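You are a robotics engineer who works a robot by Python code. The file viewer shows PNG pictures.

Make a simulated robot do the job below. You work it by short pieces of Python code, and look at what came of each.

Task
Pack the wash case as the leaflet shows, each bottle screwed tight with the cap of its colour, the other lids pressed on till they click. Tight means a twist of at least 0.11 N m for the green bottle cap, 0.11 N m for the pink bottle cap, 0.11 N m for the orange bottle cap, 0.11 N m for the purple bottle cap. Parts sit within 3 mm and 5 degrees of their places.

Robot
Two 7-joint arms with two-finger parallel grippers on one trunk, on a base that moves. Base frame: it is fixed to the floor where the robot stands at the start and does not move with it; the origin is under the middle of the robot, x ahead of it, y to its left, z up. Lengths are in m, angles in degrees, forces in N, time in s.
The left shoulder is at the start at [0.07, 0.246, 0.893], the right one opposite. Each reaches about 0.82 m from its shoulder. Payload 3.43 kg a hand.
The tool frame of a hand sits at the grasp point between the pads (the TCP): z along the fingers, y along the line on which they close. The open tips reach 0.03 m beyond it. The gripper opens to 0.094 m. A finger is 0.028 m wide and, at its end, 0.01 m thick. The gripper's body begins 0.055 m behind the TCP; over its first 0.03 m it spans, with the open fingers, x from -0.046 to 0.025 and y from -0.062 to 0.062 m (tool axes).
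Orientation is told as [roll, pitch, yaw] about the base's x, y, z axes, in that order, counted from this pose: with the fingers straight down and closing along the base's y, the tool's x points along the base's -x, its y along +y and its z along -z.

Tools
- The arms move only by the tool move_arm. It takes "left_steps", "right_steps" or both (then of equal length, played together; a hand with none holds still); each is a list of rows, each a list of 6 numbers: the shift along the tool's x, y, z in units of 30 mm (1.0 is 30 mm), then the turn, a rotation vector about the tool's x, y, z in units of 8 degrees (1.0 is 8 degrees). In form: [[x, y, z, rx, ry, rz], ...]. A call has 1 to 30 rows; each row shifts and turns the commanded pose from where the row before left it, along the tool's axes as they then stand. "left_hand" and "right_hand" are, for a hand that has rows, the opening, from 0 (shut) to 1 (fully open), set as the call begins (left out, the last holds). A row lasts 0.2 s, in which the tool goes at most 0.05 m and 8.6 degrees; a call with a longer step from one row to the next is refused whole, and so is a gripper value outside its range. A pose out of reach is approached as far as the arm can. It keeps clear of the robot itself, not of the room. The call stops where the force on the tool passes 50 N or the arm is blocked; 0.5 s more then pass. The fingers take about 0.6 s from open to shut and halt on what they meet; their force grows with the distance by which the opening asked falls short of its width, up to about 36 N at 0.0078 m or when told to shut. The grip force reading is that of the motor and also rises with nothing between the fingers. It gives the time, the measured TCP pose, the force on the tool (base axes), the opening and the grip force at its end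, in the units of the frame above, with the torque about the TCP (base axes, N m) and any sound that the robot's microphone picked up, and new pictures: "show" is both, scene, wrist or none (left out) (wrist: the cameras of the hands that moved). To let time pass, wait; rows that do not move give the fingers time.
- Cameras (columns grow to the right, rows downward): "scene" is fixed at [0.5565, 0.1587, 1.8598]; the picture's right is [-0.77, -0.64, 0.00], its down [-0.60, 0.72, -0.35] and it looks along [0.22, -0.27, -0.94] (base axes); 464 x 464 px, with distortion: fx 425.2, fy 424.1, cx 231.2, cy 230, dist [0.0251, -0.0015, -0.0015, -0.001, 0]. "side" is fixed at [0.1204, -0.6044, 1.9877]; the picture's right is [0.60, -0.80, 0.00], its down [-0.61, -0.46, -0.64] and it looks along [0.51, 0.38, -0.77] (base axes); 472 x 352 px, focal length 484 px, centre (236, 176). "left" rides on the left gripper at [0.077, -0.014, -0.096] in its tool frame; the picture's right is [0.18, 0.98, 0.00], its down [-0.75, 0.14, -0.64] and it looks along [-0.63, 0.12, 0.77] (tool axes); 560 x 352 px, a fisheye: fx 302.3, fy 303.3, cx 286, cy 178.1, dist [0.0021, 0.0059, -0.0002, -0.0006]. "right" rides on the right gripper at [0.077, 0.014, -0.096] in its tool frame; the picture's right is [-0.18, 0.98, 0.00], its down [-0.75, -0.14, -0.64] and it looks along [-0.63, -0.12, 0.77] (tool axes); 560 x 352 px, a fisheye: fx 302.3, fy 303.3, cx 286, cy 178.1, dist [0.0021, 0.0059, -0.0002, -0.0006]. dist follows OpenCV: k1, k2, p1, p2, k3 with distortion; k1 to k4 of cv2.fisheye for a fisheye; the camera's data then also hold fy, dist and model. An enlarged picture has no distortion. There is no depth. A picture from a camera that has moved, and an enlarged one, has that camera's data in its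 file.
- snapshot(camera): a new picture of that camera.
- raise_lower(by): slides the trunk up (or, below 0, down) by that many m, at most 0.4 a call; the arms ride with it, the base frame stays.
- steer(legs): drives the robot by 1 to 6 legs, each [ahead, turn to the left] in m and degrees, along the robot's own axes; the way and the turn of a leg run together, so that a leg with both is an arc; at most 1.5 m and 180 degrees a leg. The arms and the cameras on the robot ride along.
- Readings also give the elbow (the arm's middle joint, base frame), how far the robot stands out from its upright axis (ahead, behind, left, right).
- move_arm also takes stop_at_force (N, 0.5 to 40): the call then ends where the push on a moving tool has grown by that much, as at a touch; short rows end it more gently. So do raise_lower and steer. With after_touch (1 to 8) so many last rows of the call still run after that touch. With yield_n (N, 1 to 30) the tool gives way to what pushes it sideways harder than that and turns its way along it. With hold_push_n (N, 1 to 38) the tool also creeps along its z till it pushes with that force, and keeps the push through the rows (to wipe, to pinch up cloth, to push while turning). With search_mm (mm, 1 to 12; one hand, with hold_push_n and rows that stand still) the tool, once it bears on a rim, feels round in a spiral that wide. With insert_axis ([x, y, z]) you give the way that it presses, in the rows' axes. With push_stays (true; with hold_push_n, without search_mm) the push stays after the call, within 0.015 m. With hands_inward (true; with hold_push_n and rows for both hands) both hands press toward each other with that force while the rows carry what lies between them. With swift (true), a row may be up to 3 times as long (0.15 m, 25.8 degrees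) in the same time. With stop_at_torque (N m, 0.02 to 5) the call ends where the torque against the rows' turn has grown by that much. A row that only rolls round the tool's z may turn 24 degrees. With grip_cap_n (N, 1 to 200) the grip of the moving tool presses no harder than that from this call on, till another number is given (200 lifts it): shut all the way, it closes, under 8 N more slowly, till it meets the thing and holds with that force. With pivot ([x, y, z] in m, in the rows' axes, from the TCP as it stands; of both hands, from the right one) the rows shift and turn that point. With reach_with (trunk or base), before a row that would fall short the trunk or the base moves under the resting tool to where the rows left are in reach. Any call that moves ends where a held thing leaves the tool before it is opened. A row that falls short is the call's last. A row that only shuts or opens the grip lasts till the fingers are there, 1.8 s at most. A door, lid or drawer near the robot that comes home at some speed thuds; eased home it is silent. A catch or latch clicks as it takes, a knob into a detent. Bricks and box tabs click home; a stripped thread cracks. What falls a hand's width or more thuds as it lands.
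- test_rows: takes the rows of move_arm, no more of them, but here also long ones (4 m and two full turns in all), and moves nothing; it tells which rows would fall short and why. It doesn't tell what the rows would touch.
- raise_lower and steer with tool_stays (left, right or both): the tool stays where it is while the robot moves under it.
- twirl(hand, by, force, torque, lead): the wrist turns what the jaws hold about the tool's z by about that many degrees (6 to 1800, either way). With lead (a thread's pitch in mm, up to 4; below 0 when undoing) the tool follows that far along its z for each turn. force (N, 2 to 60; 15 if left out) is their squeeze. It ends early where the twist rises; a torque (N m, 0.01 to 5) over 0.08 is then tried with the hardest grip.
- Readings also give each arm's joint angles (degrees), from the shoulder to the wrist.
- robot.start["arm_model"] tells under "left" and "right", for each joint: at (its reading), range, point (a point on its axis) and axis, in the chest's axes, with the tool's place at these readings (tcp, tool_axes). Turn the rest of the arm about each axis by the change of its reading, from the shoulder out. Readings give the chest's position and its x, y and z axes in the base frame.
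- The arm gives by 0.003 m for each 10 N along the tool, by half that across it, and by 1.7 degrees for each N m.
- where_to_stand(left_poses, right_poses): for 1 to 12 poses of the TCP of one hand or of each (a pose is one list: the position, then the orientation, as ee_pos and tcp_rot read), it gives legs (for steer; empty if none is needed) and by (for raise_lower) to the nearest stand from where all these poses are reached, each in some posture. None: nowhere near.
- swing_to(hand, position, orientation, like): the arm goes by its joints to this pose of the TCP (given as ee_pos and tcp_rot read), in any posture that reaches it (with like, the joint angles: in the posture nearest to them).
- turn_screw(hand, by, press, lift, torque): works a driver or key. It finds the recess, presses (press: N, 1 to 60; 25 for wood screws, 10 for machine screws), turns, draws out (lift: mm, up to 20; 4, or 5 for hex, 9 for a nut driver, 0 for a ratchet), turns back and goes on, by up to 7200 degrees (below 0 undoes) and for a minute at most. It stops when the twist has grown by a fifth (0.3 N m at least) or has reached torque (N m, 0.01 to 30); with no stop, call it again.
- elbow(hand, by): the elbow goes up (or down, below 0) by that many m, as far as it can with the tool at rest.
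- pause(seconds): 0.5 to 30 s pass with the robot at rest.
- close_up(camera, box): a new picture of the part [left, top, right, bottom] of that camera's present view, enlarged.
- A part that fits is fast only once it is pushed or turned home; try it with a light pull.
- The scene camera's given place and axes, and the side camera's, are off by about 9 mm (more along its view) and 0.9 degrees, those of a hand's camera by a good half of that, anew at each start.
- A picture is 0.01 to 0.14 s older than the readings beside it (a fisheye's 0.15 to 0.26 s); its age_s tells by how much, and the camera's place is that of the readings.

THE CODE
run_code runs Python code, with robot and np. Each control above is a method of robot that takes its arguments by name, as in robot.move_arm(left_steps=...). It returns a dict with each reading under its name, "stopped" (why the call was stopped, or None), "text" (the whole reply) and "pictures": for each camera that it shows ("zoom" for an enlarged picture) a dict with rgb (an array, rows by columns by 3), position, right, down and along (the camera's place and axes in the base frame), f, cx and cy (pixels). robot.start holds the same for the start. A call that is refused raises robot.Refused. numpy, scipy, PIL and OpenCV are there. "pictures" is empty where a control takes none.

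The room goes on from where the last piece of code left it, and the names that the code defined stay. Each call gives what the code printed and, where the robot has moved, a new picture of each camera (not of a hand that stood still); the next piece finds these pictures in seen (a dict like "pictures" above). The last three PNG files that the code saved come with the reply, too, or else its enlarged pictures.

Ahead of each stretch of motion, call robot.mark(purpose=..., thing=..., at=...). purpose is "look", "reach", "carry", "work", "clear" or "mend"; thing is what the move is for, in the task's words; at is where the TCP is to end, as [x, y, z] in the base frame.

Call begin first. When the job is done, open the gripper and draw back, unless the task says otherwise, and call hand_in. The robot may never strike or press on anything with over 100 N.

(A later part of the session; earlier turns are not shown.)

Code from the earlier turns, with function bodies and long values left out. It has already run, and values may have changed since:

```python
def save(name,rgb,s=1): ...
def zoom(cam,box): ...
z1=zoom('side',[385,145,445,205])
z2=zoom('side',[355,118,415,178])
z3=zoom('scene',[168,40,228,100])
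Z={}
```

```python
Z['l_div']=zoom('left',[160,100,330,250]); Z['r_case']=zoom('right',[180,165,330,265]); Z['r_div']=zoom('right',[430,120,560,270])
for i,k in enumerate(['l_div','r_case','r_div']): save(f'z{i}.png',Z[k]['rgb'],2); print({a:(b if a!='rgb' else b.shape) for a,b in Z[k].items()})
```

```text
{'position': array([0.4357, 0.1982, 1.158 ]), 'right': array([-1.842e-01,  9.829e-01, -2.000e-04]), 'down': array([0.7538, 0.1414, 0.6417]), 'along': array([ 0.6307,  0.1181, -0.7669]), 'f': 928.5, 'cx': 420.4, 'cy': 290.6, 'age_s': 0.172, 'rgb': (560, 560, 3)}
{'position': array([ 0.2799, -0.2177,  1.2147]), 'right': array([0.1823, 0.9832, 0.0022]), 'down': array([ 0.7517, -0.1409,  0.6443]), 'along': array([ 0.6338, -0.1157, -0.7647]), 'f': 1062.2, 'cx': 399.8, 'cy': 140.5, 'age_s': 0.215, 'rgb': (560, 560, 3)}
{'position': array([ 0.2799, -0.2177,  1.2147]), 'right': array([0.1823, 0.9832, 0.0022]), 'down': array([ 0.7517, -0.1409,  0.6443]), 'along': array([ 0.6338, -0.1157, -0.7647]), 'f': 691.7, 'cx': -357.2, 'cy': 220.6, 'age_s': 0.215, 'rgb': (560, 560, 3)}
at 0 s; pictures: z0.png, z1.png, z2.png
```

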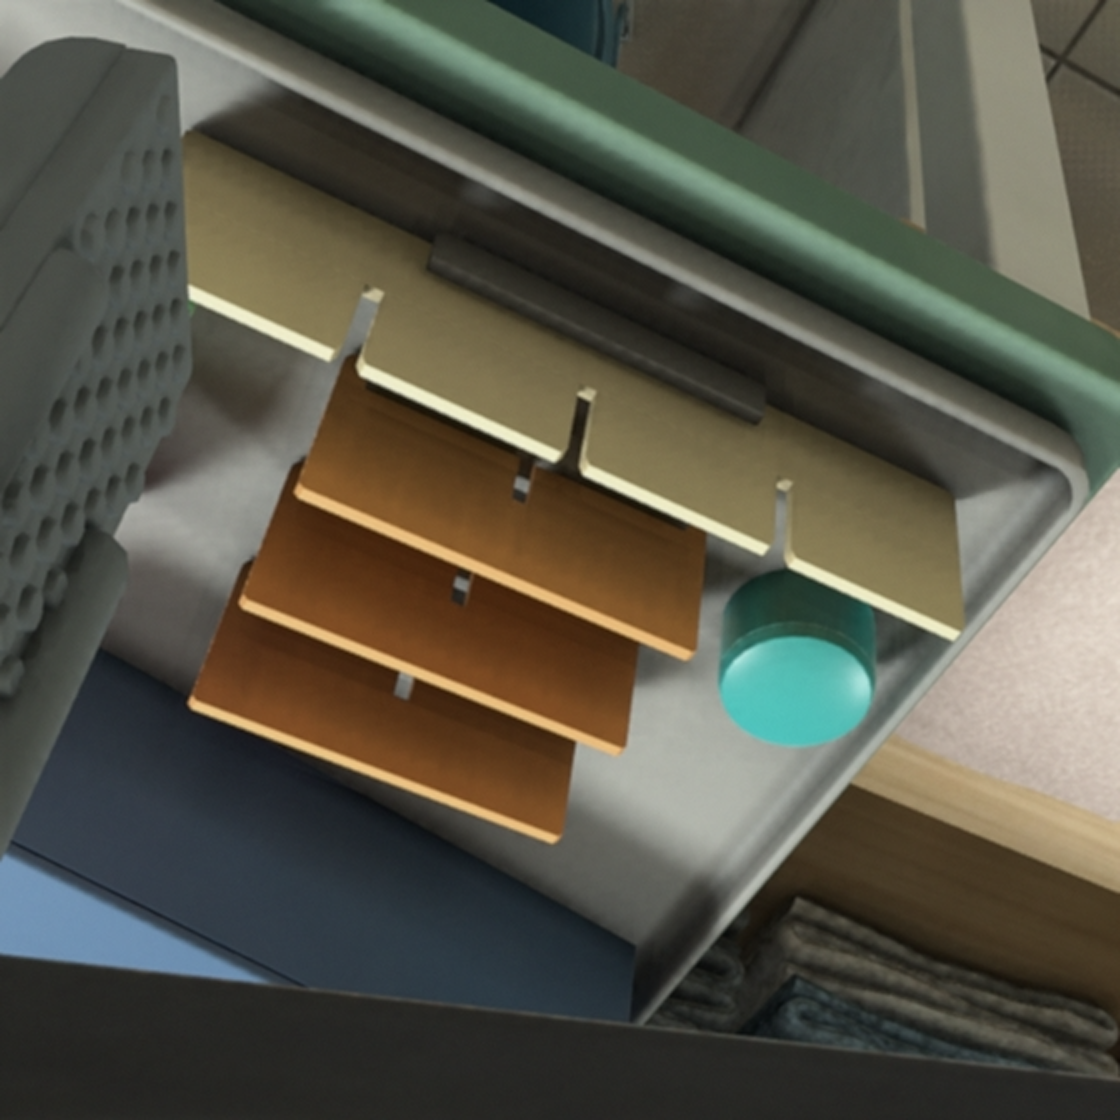

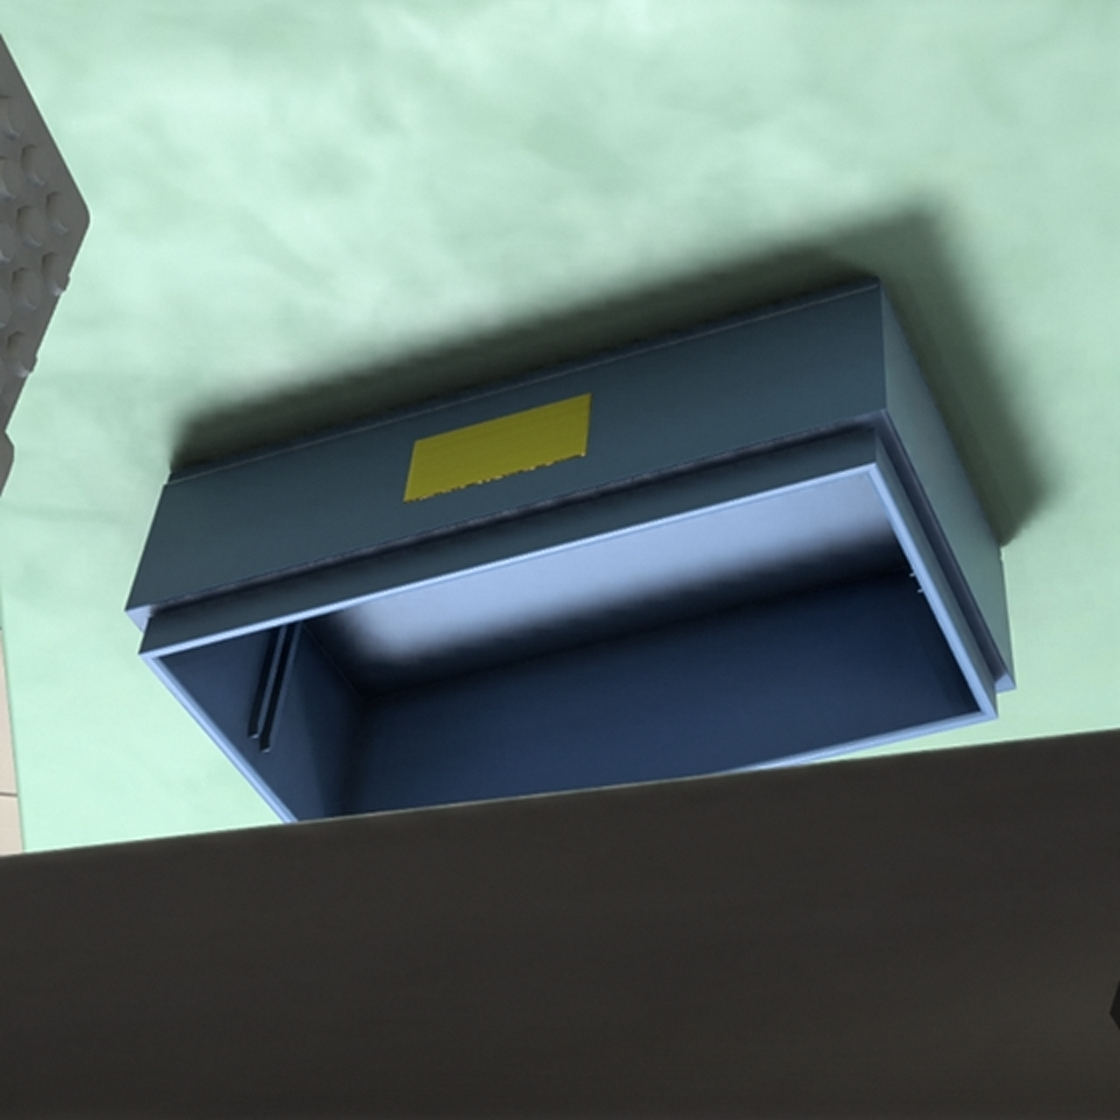

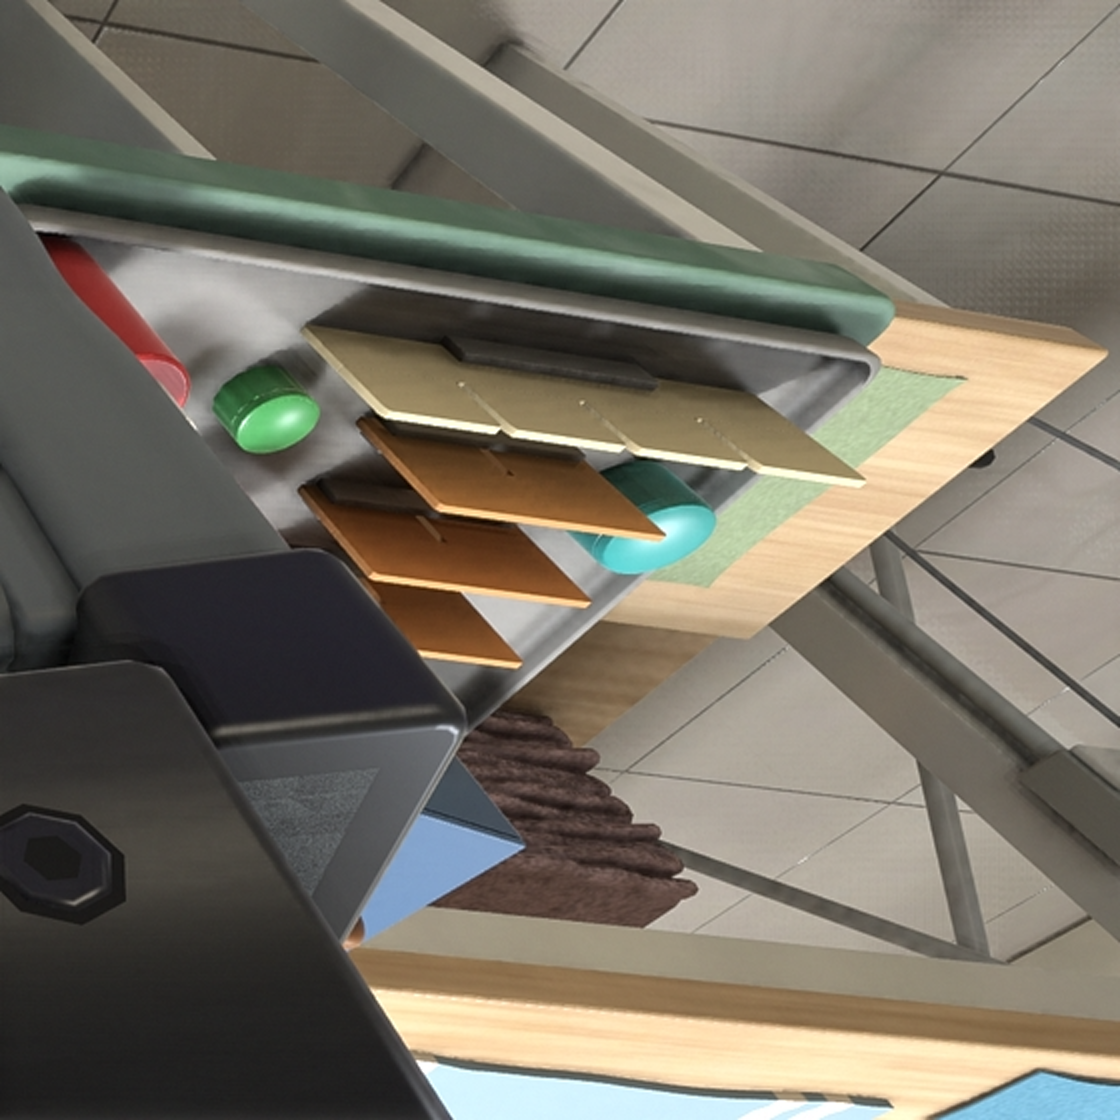

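```python
from scipy.spatial.transform import Rotation as Rot
from scipy.optimize import least_squares
np.set_printoptions(precision=4,suppress=True,linewidth=160)
Z['sc_case']=zoom('scene',[265,135,360,230]); Z['sc_tray']=zoom('scene',[60,170,290,400]); Z['si_tray']=zoom('side',[105,100,295,250])
def camR(p): 
    M=np.array([p['right'],p['down'],p['along']]).T
    U,S,Vt=np.linalg.svd(M); return U@Vt
def ray0(p,u,v,s=2):
    d=np.array([(u/s-p['cx'])/p['f'],(v/s-p['cy'])/p['f'],1.]); d=camR(p)@d; return np.array(p['position']),d/np.linalg.norm(d)
def tri(rays):
    A=np.zeros((3,3));b=np.zeros(3)
    for o,d in rays:
        M=np.eye(3)-np.outer(d,d);A+=M;b+=M@o
    X=np.linalg.solve(A,b)
    return X,[np.linalg.norm((np.eye(3)-np.outer(d,d))@(X-o)) for o,d in rays]
obs={
 'L_topL':[('sc_div',128,817),('si_div',158,156),('l_div',957,636),('r_div',863,483)],
 'L_topR':[('sc_div',833,390),('si_div',472,628),('r_div',385,416)],
 'c1L':[('sc_div',240,570),('si_div',357,217),('l_div',692,656),('r_div',664,537)],
 'c1R':[('sc_div',583,366),('si_div',511,445),('l_div',297,492),('r_div',439,510)],
 'c2L':[('sc_div',170,437),('si_div',477,163),('l_div',621,751),('r_div',589,604)],
 'c2R':[('sc_div',511,238),('si_div',633,386),('l_div',241,602),('r_div',373,578)],
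 'c3L':[('sc_div',104,307),('si_div',595,109),('l_div',556,839),('r_div',520,665)],
 'c3R':[('sc_div',441,110),('si_div',754,329),('l_div',191,703)],
 'rimFL':[('sc_case',490,810),('si_case',117,294),('r_case',876,463)],
 'rimFR':[('sc_case',805,215),('si_case',720,567),('r_case',139,655)],
 'rimBL':[('sc_case',139,634),('si_case',258,46),('r_case',997,717)],
 'rimBR':[('sc_case',471,55),('si_case',838,294)],
 'botFL':[('sc_case',457,907),('si_case',96,393),('r_case',879,279)],
}
for k,o in obs.items():
    X,r=tri([ray0(Z[a],u,v) for a,u,v in o]); print(k,X,np.array(r)*1000)
```

```text
L_topL [0.7017 0.265  0.8592] [23.7634 12.9874 10.6318  5.4147]
L_topR [0.6369 0.0846 0.8697] [20.1631 13.9878 11.7776]
c1L [0.7195 0.2094 0.8576] [24.2143 13.1151 10.3257  5.5125]
c1R [0.6886 0.1236 0.8583] [24.3678 13.7098 10.1411  5.1229]
c2L [0.7531 0.1976 0.857 ] [24.1483 13.4713 10.2392  5.015 ]
c2R [0.7219 0.1119 0.8578] [24.3657 14.1557 10.0134  5.0378]
c3L [0.7863 0.1856 0.8569] [24.037  13.8501 10.1324  4.7744]
c3R [0.7556 0.0992 0.8605] [23.4524 14.1924 12.6055]
rimFL [ 0.6346 -0.2653  0.8775] [23.2813 14.2813 14.1971]
rimFR [ 0.6689 -0.4569  0.8778] [25.1189 15.6878 15.1753]
rimBL [ 0.7341 -0.2486  0.8751] [22.9123 15.1603 13.5333]
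rimBR [ 0.7625 -0.4348  0.9063] [17.2796 17.2796]
botFL [ 0.6291 -0.2623  0.8204] [24.6151 14.2177 15.1949]
at 0 s; pictures: 022_zoom.png, 023_zoom.png, 024_zoom.png
```

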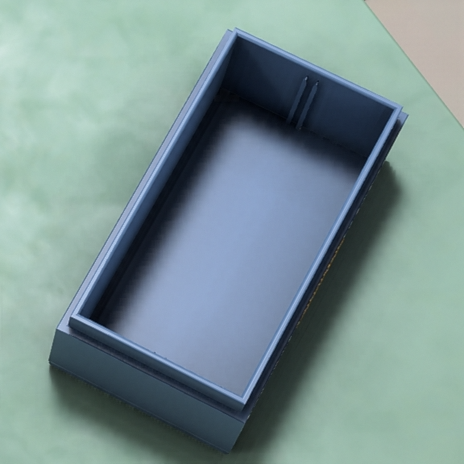

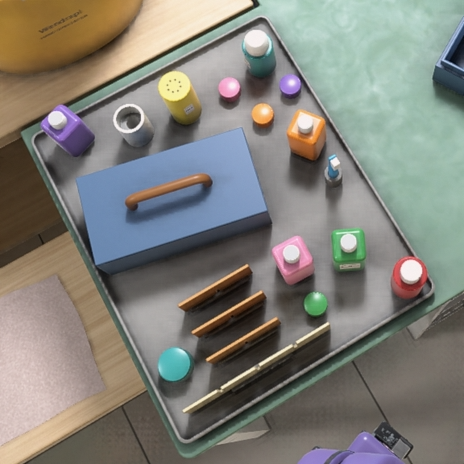

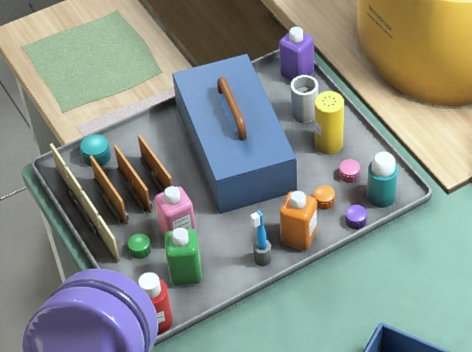

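```python
Z['sc_A']=zoom('scene',[72,195,167,290]); Z['sc_B']=zoom('scene',[155,178,245,268]); Z['sc_C']=zoom('scene',[190,255,280,345])
for i,k in enumerate(['sc_A','sc_B','sc_C']): save(f'z{i}.png',Z[k]['rgb'],2)
```

```text
at 0 s; pictures: z0.png, z1.png, z2.png
```

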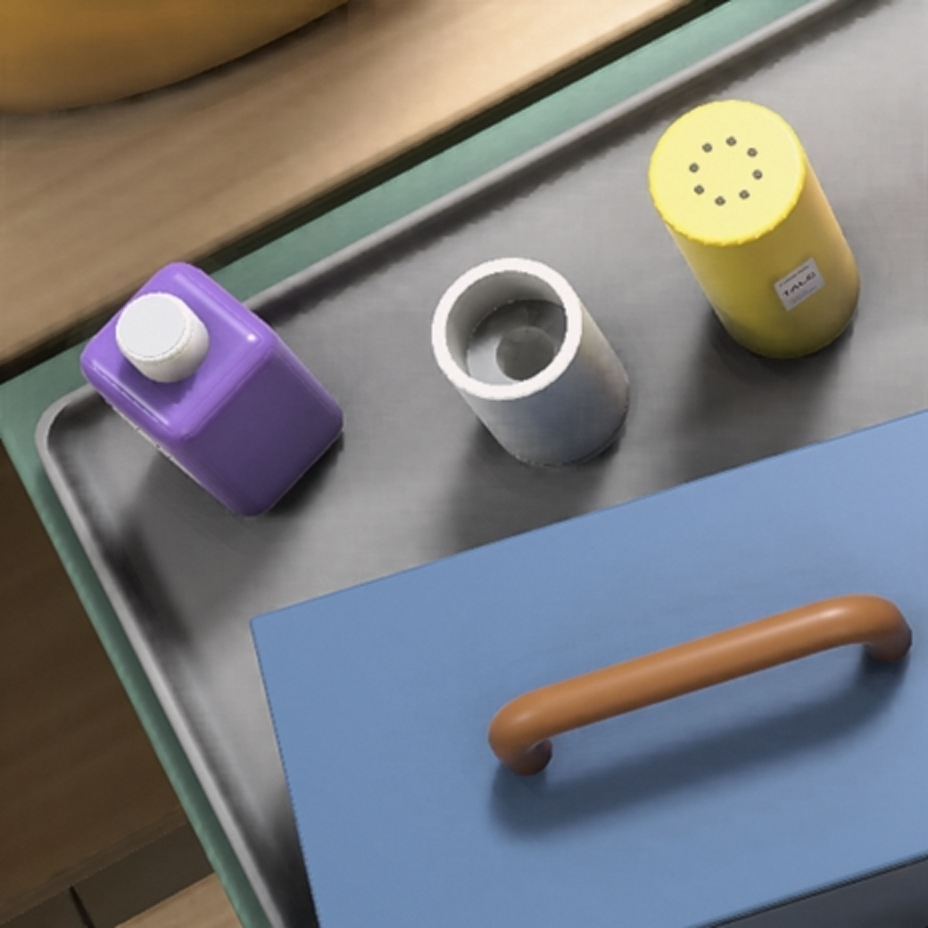

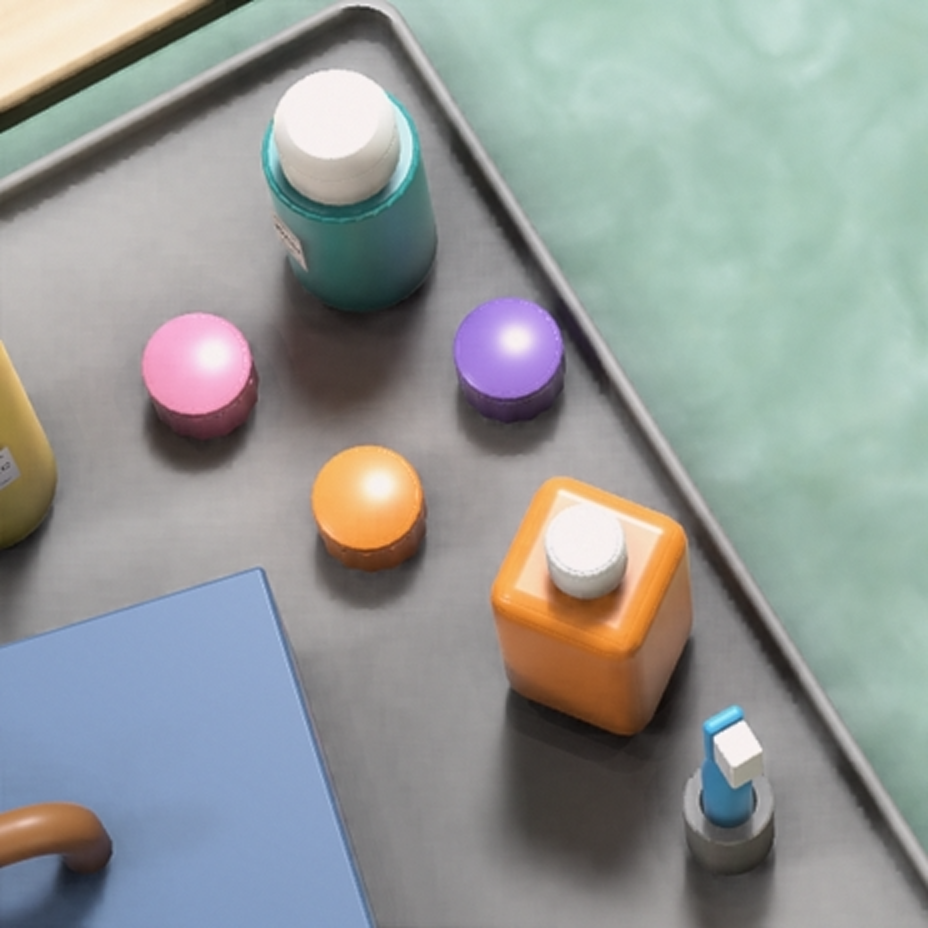

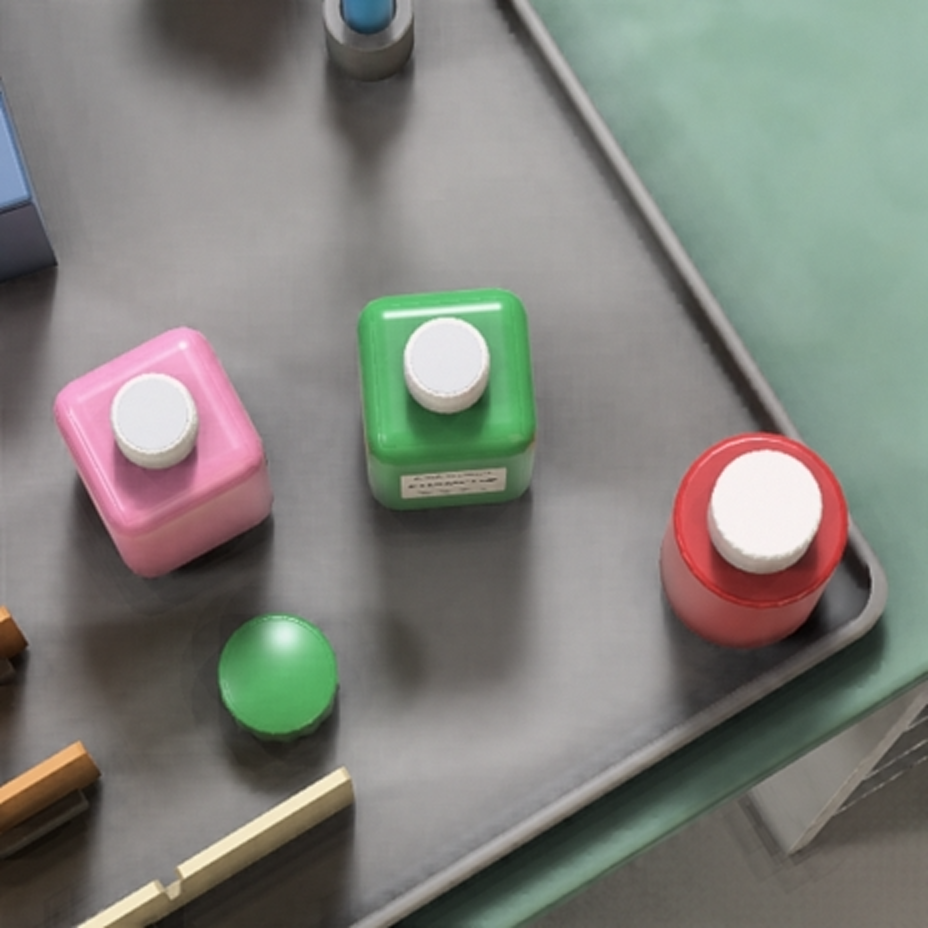

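```python
Z['si_A']=zoom('side',[168,105,268,180]); Z['si_B']=zoom('side',[196,156,280,219]); Z['si_C']=zoom('side',[125,172,225,247])
for i,k in enumerate(['si_A','si_B','si_C']): save(f'z{i}.png',Z[k]['rgb'],2)
```

```text
at 0 s; pictures: z0.png, z1.png, z2.png
```

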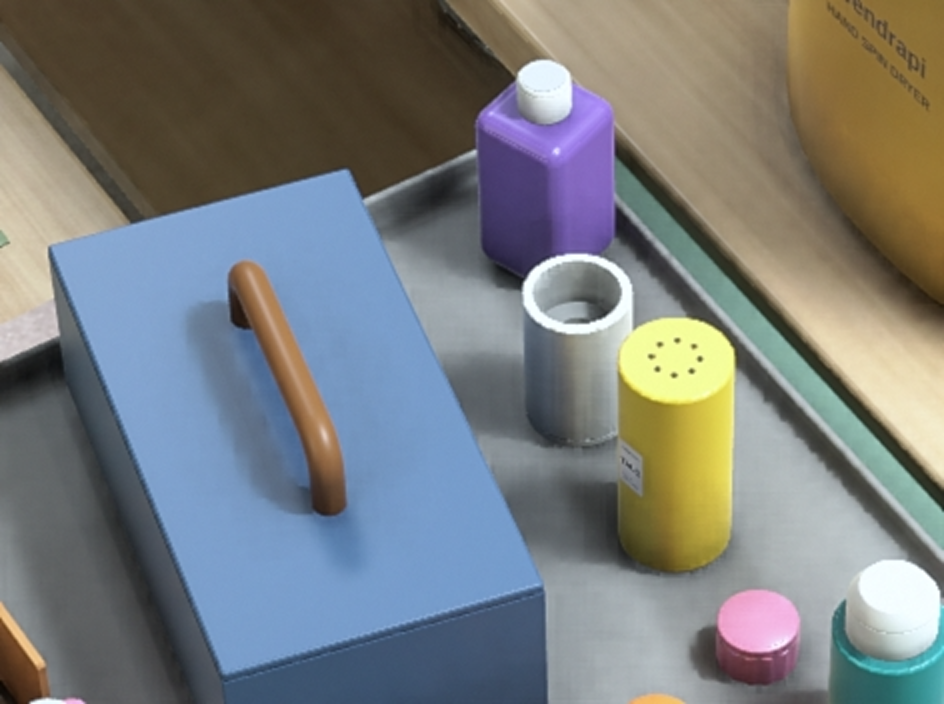

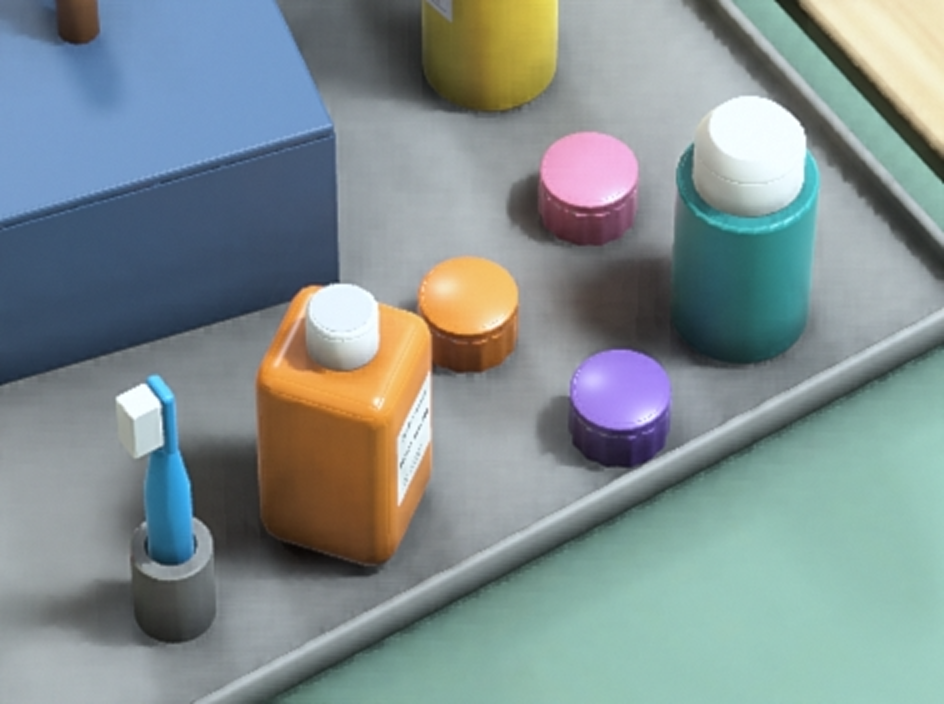

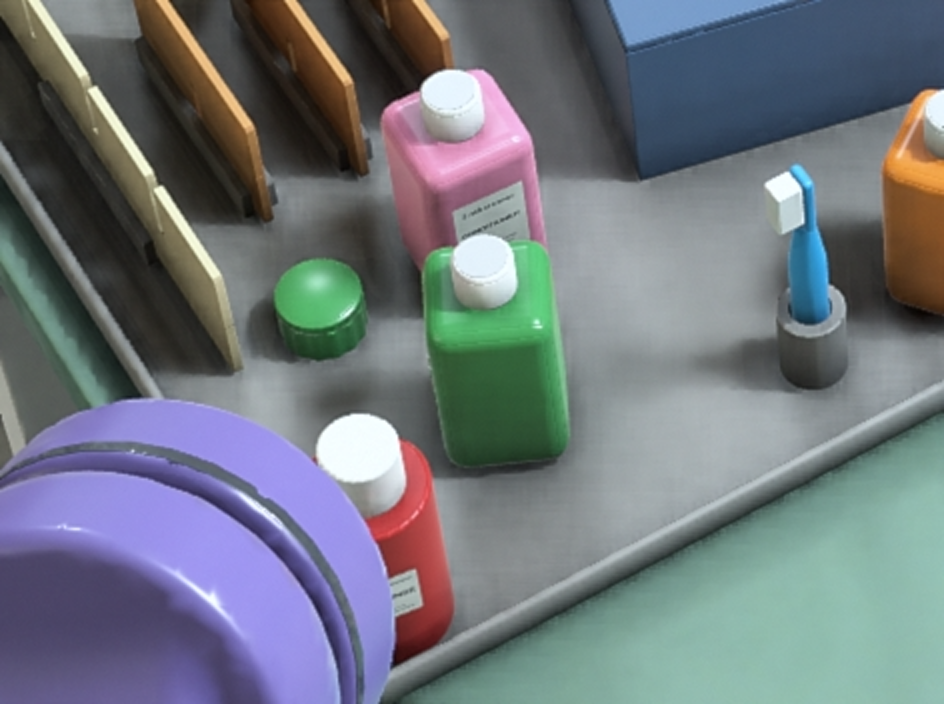

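```python
Z['si_grip']=zoom('side',[30,115,130,190]); Z['l_left']=zoom('left',[40,40,200,200]); Z['r_mid']=zoom('right',[100,40,480,300])
for i,k in enumerate(['si_grip','l_left','r_mid']): save(f'z{i}.png',Z[k]['rgb'],2)
```

```text
at 0 s; pictures: z0.png, z1.png, z2.png
```

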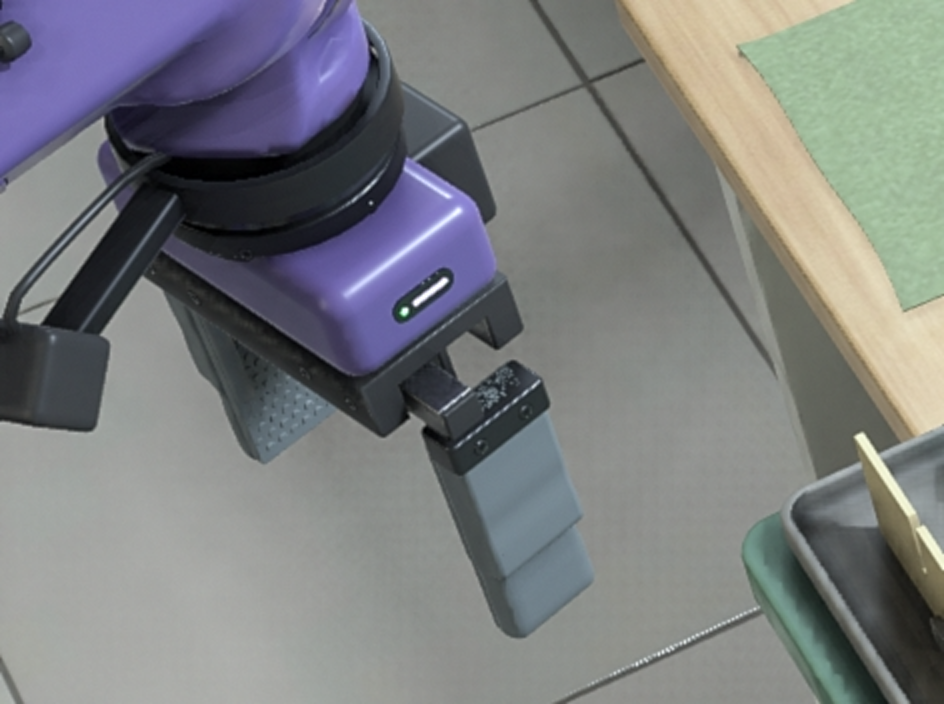

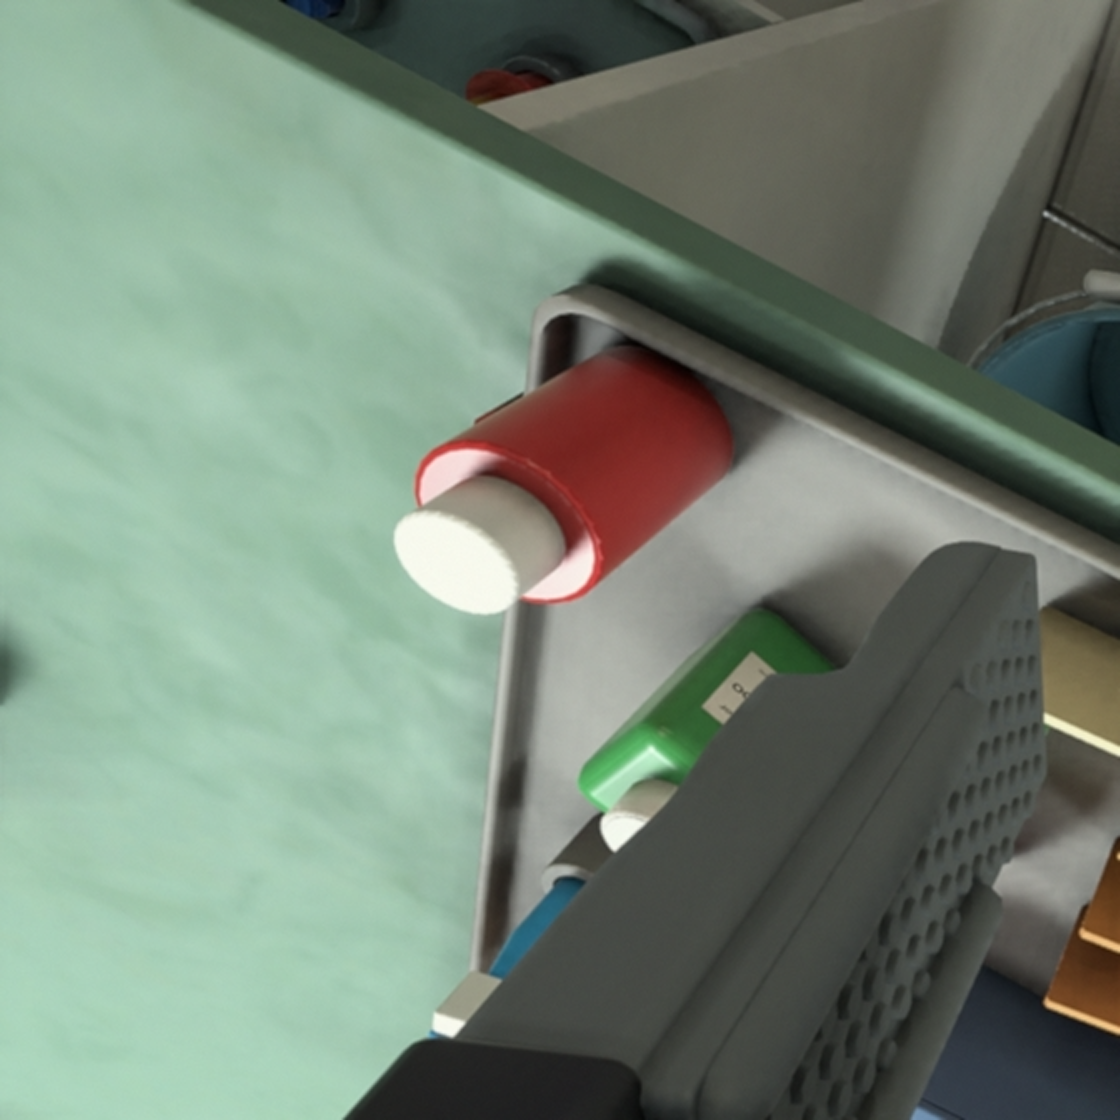

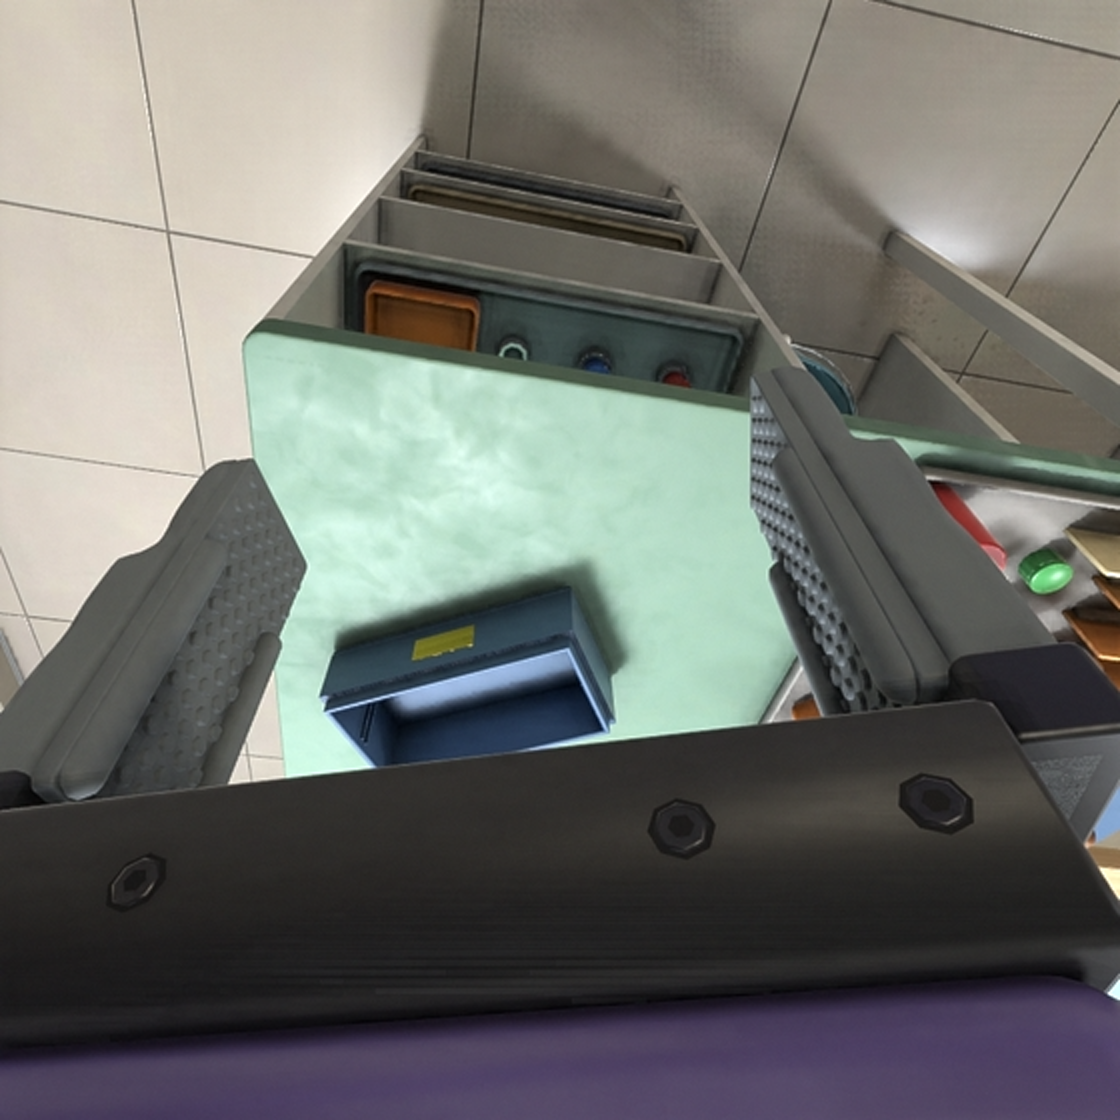

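```python
CAMOF={'sc':'scene','si':'side','l':'left','r':'right'}
def camof(k): return CAMOF[k.split('_')[0]]
CORR={c:np.zeros(6) for c in CAMOF.values()}
def pose_of(k,corr=None):
    p=Z[k]; c=(corr or CORR)[camof(k)]; R0=camR(p)
    return np.array(p['position'])+R0@c[:3], R0@Rot.from_rotvec(c[3:]).as_matrix()
def proj(k,X,corr=None,s=2):
    o,R=pose_of(k,corr); p=Z[k]; Y=(np.atleast_2d(X)-o)@R
    return np.stack([p['cx']+p['f']*Y[:,0]/Y[:,2],p['cy']+p['f']*Y[:,1]/Y[:,2]],1)*s
def ray(k,u,v,s=2,corr=None):
    o,R=pose_of(k,corr); p=Z[k]; d=R@np.array([(u/s-p['cx'])/p['f'],(v/s-p['cy'])/p['f'],1.]); return o,d/np.linalg.norm(d)
def onz(k,u,v,z,s=2):
    o,d=ray(k,u,v,s); return o+d*(z-o[2])/d[2]
obs.update({
 'lidBL':[('sc_A',251,620),('si_A',348,169)],
 'lidBR':[('sc_B',262,568),('si_A',543,586),('si_B',333,126)],
 'lidFR':[('sc_C',31,203),('si_A',222,677),('si_C',624,45)],
 'lidFL':[('si_A',49,247),('sc_tray',191,531),('r_div',524,845)],
 'lidFRb':[('sc_C',57,264),('si_C',640,179)],
 'lidFLb':[('l_div',635,945),('sc_tray',215,549)],
 'purple':[('sc_A',153,326),('si_A',544,76)],
 'beaker':[('sc_A',506,328),('si_A',578,292)],
 'yellow':[('sc_A',726,171),('si_A',676,358)],
 'teal':[('sc_B',334,113),('si_B',752,130)],
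 'cap_pink':[('sc_B',197,363),('si_B',589,168)],
 'cap_purple':[('sc_B',509,348),('si_B',621,387)],
 'cap_orange':[('sc_B',368,497),('si_B',469,294)],
 'orange':[('sc_B',586,539),('si_B',342,308)],
 'pink':[('sc_C',153,413),('si_C',451,91)],
 'green':[('sc_C',446,358),('si_C',482,258)],
 'red':[('sc_C',767,503),('si_C',358,448),('l_left',456,561)],
 'cap_green':[('sc_C',277,674),('si_C',318,293),('r_div',276,423)],
 'teal_lid':[('sc_div',85,591),('si_div',375,158),('l_div',796,690),('r_div',655,536)],
 'brush':[('sc_B',724,718),('si_B',161,386)],
 'Ls2':[('sc_div',494,606),('l_div',588,392),('r_div',582,403)],
 'botBL':[('sc_case',97,727),('r_case',1003,546)],
 'botFR':[('si_case',703,673),('r_case',171,474)],
 'ledFL':[('sc_case',492,843),('si_case',97,321),('r_case',886,410)],
 'ledFR':[('sc_case',817,231),('si_case',724,603),('r_case',125,611)],
 'ledBL':[('sc_case',113,657),('r_case',1016,687)],
 'ledBR':[('sc_case',456,59),('si_case',852,308)],
})
same_z=[['L_topL','L_topR','c1L','c1R','c2L','c2R','c3L','c3R'],['rimFL','rimFR','rimBL','rimBR'],['lidBL','lidBR','lidFR','lidFL'],['purple','orange','pink','green'],['cap_pink','cap_purple','cap_orange','cap_green'],['botFL','botBL','botFR'],['ledFL','ledFR','ledBL','ledBR'],['lidFRb','lidFLb']]
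same_xy=[('botFL','ledFL'),('botBL','ledBL'),('botFR','ledFR'),('lidFR','lidFRb'),('lidFL','lidFLb')]
R0T=np.diag([-1.,1,-1])
def rpy2R(rpy): return Rot.from_euler('xyz',rpy,degrees=True).as_matrix()@R0T
def R2rpy(R): return Rot.from_matrix(R@R0T).as_euler('xyz',degrees=True)
st=robot.start
Lp,LR=np.array(st['left_ee_pos']),rpy2R(st['left_tcp_rot'])
known=[('si_grip',522,637,Lp+LR@[0.0125,-0.0555,0.0285],0.0015),('si_grip',593,582,Lp+LR@[-0.0125,-0.0555,0.0285],0.0015),('si_grip',263,463,Lp+LR@[0.013,0.047,0.029],0.0015)]
cams=['scene','side','left','right']
def BA(extra=None,verbose=True):
    names=list(obs)
    X0=np.array([tri([ray(*o) for o in obs[n]])[0] for n in names]); idx={n:i for i,n in enumerate(names)}
    def res(x,det=False):
        corr={c:x[6*i:6*i+6] for i,c in enumerate(cams)}; X=x[24:].reshape(-1,3); r=[]; D={}
        P={k:pose_of(k,corr) for k in Z}
        for n in names:
            for k,u,v in obs[n]:
                o,R=P[k];p=Z[k];Y=(X[idx[n]]-o)@R
                e=np.array([p['cx']+p['f']*Y[0]/Y[2],p['cy']+p['f']*Y[1]/Y[2]])*2-[u,v]; r+=list(e/2.0); D[(n,k)]=e
        for k,u,v,Xk,sg in known:
            o,R=P[k];p=Z[k];Y=(Xk-o)@R
            e=np.array([p['cx']+p['f']*Y[0]/Y[2],p['cy']+p['f']*Y[1]/Y[2]])*2-[u,v]; r+=list(e/2/p['f']*Y[2]/sg); D[('known',k,u)]=e
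        for g in same_z:
            z=np.array([X[idx[n],2] for n in g if n in idx]); r+=list((z-z.mean())/0.0003)
        for a,b in same_xy: r+=list((X[idx[a],:2]-X[idx[b],:2])/0.0004)
        for c in cams:
            sp,sr=(np.array([.005,.005,.009]),np.radians(0.7)) if c in('scene','side') else (np.array([.003,.003,.005]),np.radians(0.4))
            r+=list(corr[c][:3]/sp)+list(corr[c][3:]/sr)
        if extra: r+=list(extra(corr,{n:X[idx[n]] for n in names}))
        return D if det else np.array(r)
    s=least_squares(res,np.r_[np.concatenate([CORR[c] for c in cams]),X0.ravel()],loss='soft_l1',f_scale=2,x_scale=0.001)
    for i,c in enumerate(cams): CORR[c]=s.x[6*i:6*i+6].copy()
    PT={n:s.x[24:].reshape(-1,3)[idx[n]] for n in names}
    cov=np.linalg.inv(s.jac.T@s.jac); sd=np.sqrt(np.diag(cov))
    if verbose:
        for i,c in enumerate(cams): print(c,CORR[c][:3]*1000,np.degrees(CORR[c][3:]),'sd',sd[6*i:6*i+3]*1000,np.degrees(sd[6*i+3:6*i+6]))
        D=res(s.x,True)
        print('rms',np.sqrt(np.mean([e@e for e in D.values()])),[(k,e.round(1)) for k,e in D.items() if np.linalg.norm(e)>4])
        for n in names: print(n,PT[n],(sd[24+3*idx[n]:27+3*idx[n]]*1000).round(1))
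    return PT
PT=BA()
```

```text
scene [1.7985 7.9265 1.7711] [-1.562  -0.0314  0.3877] sd [3.4062 3.5325 3.8444] [0.191  0.2008 0.1974]
side [ 4.9917  4.5616 -5.2571] [-0.1955 -0.0808  0.1981] sd [3.8355 3.0394 6.4037] [0.1312 0.1697 0.1878]
left [-0.8776 -0.5417 -4.745 ] [-0.3262 -0.0311  0.1762] sd [2.2878 1.7312 2.7231] [0.2202 0.2598 0.2128]
right [ 3.3638 -1.1234 -0.0474] [-0.1155  0.3556 -0.1004] sd [2.2575 2.0957 2.5692] [0.19   0.1675 0.1683]
rms 1.7390212732533659 [(('lidFLb', 'sc_tray'), array([6.5, 0.5])), (('teal_lid', 'si_div'), array([-0.6,  4.5])), (('known', 'si_grip', 593), array([-4.5, -2.3])), (('known', 'si_grip', 263), array([4.7, 5. ]))]
L_topL [0.6949 0.2716 0.8588] [2.5 2.9 3.7]
L_topR [0.6312 0.0969 0.8589] [2.2 2.2 3.7]
c1L [0.7115 0.2151 0.8587] [2.6 2.7 3.7]
c1R [0.6802 0.1296 0.8588] [2.4 2.3 3.7]
c2L [0.7443 0.203  0.8587] [2.8 2.7 3.7]
c2R [0.7129 0.1177 0.8588] [2.6 2.3 3.7]
c3L [0.777  0.1907 0.8588] [3.  2.7 3.7]
c3R [0.7457 0.1057 0.8588] [2.8 2.3 3.7]
rimFL [ 0.6274 -0.2567  0.8657] [2.7 2.3 3.8]
rimFR [ 0.6607 -0.4493  0.8657] [3.3 3.2 3.9]
rimBL [ 0.7259 -0.2399  0.8655] [3.2 2.4 3.8]
rimBR [ 0.7587 -0.4323  0.8657] [3.7 3.3 3.9]
botFL [ 0.6225 -0.2535  0.8056] [2.7 2.3 4.2]
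lidBL [0.9671 0.1579 0.8777] [4.2 3.  3.7]
lidBR [ 0.857  -0.0136  0.8777] [3.6 2.3 3.7]
lidFR [0.7659 0.0451 0.8777] [3.  2.2 3.7]
lidFL [0.8771 0.2167 0.8776] [3.7 3.  3.7]
lidFRb [0.766  0.0449 0.8091] [3.  2.3 4.1]
lidFLb [0.8771 0.2168 0.8089] [3.7 3.  4.2]
purple [1.0311 0.1201 0.8954] [4.6 3.  3.6]
beaker [0.9752 0.063  0.8681] [4.3 2.7 4. ]
yellow [0.9492 0.0015 0.8963] [4.1 2.6 3.7]
teal [ 0.9168 -0.1099  0.888 ] [4.  2.5 3.7]
cap_pink [ 0.9216 -0.0534  0.827 ] [4.1 2.5 4. ]
cap_purple [ 0.8634 -0.1061  0.827 ] [3.7 2.4 4. ]
cap_orange [ 0.8648 -0.0535  0.827 ] [3.7 2.4 4. ]
orange [ 0.7976 -0.063   0.8955] [3.2 2.2 3.6]
pink [0.71   0.0663 0.8954] [2.6 2.2 3.6]
green [0.6675 0.016  0.8954] [2.4 2.  3.6]
red [ 0.5927 -0.0028  0.8981] [2.1 1.9 3.5]
cap_green [0.6599 0.0874 0.827 ] [2.4 2.2 3.9]
teal_lid [0.7416 0.2432 0.8331] [2.8 2.9 4. ]
brush [ 0.743  -0.0473  0.9071] [2.9 2.1 3.6]
Ls2 [0.6629 0.185  0.8341] [2.4 2.5 3.9]
botBL [ 0.7287 -0.2344  0.8053] [3.2 2.4 4.2]
botFR [ 0.657  -0.4541  0.8054] [3.3 3.3 4.2]
ledFL [ 0.6223 -0.2536  0.8542] [2.7 2.3 3.9]
ledFR [ 0.6569 -0.4542  0.8541] [3.3 3.3 4. ]
ledBL [ 0.7289 -0.2344  0.8541] [3.2 2.4 3.9]
ledBR [ 0.7637 -0.4359  0.8541] [3.8 3.3 3.9]
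at 0 s; pictures: none, as the robot has not moved
```

```python
Z['sc_base']=zoom('scene',[240,240,464,464]); Z['sc_all']=zoom('scene',[0,0,464,464]); Z['si_all']=zoom('side',[0,0,472,352])
for i,k in enumerate(['sc_base','sc_all','si_all']): save(f'z{i}.png',Z[k]['rgb'],2)
```

```text
at 0 s; pictures: z0.png, z1.png, z2.png
```

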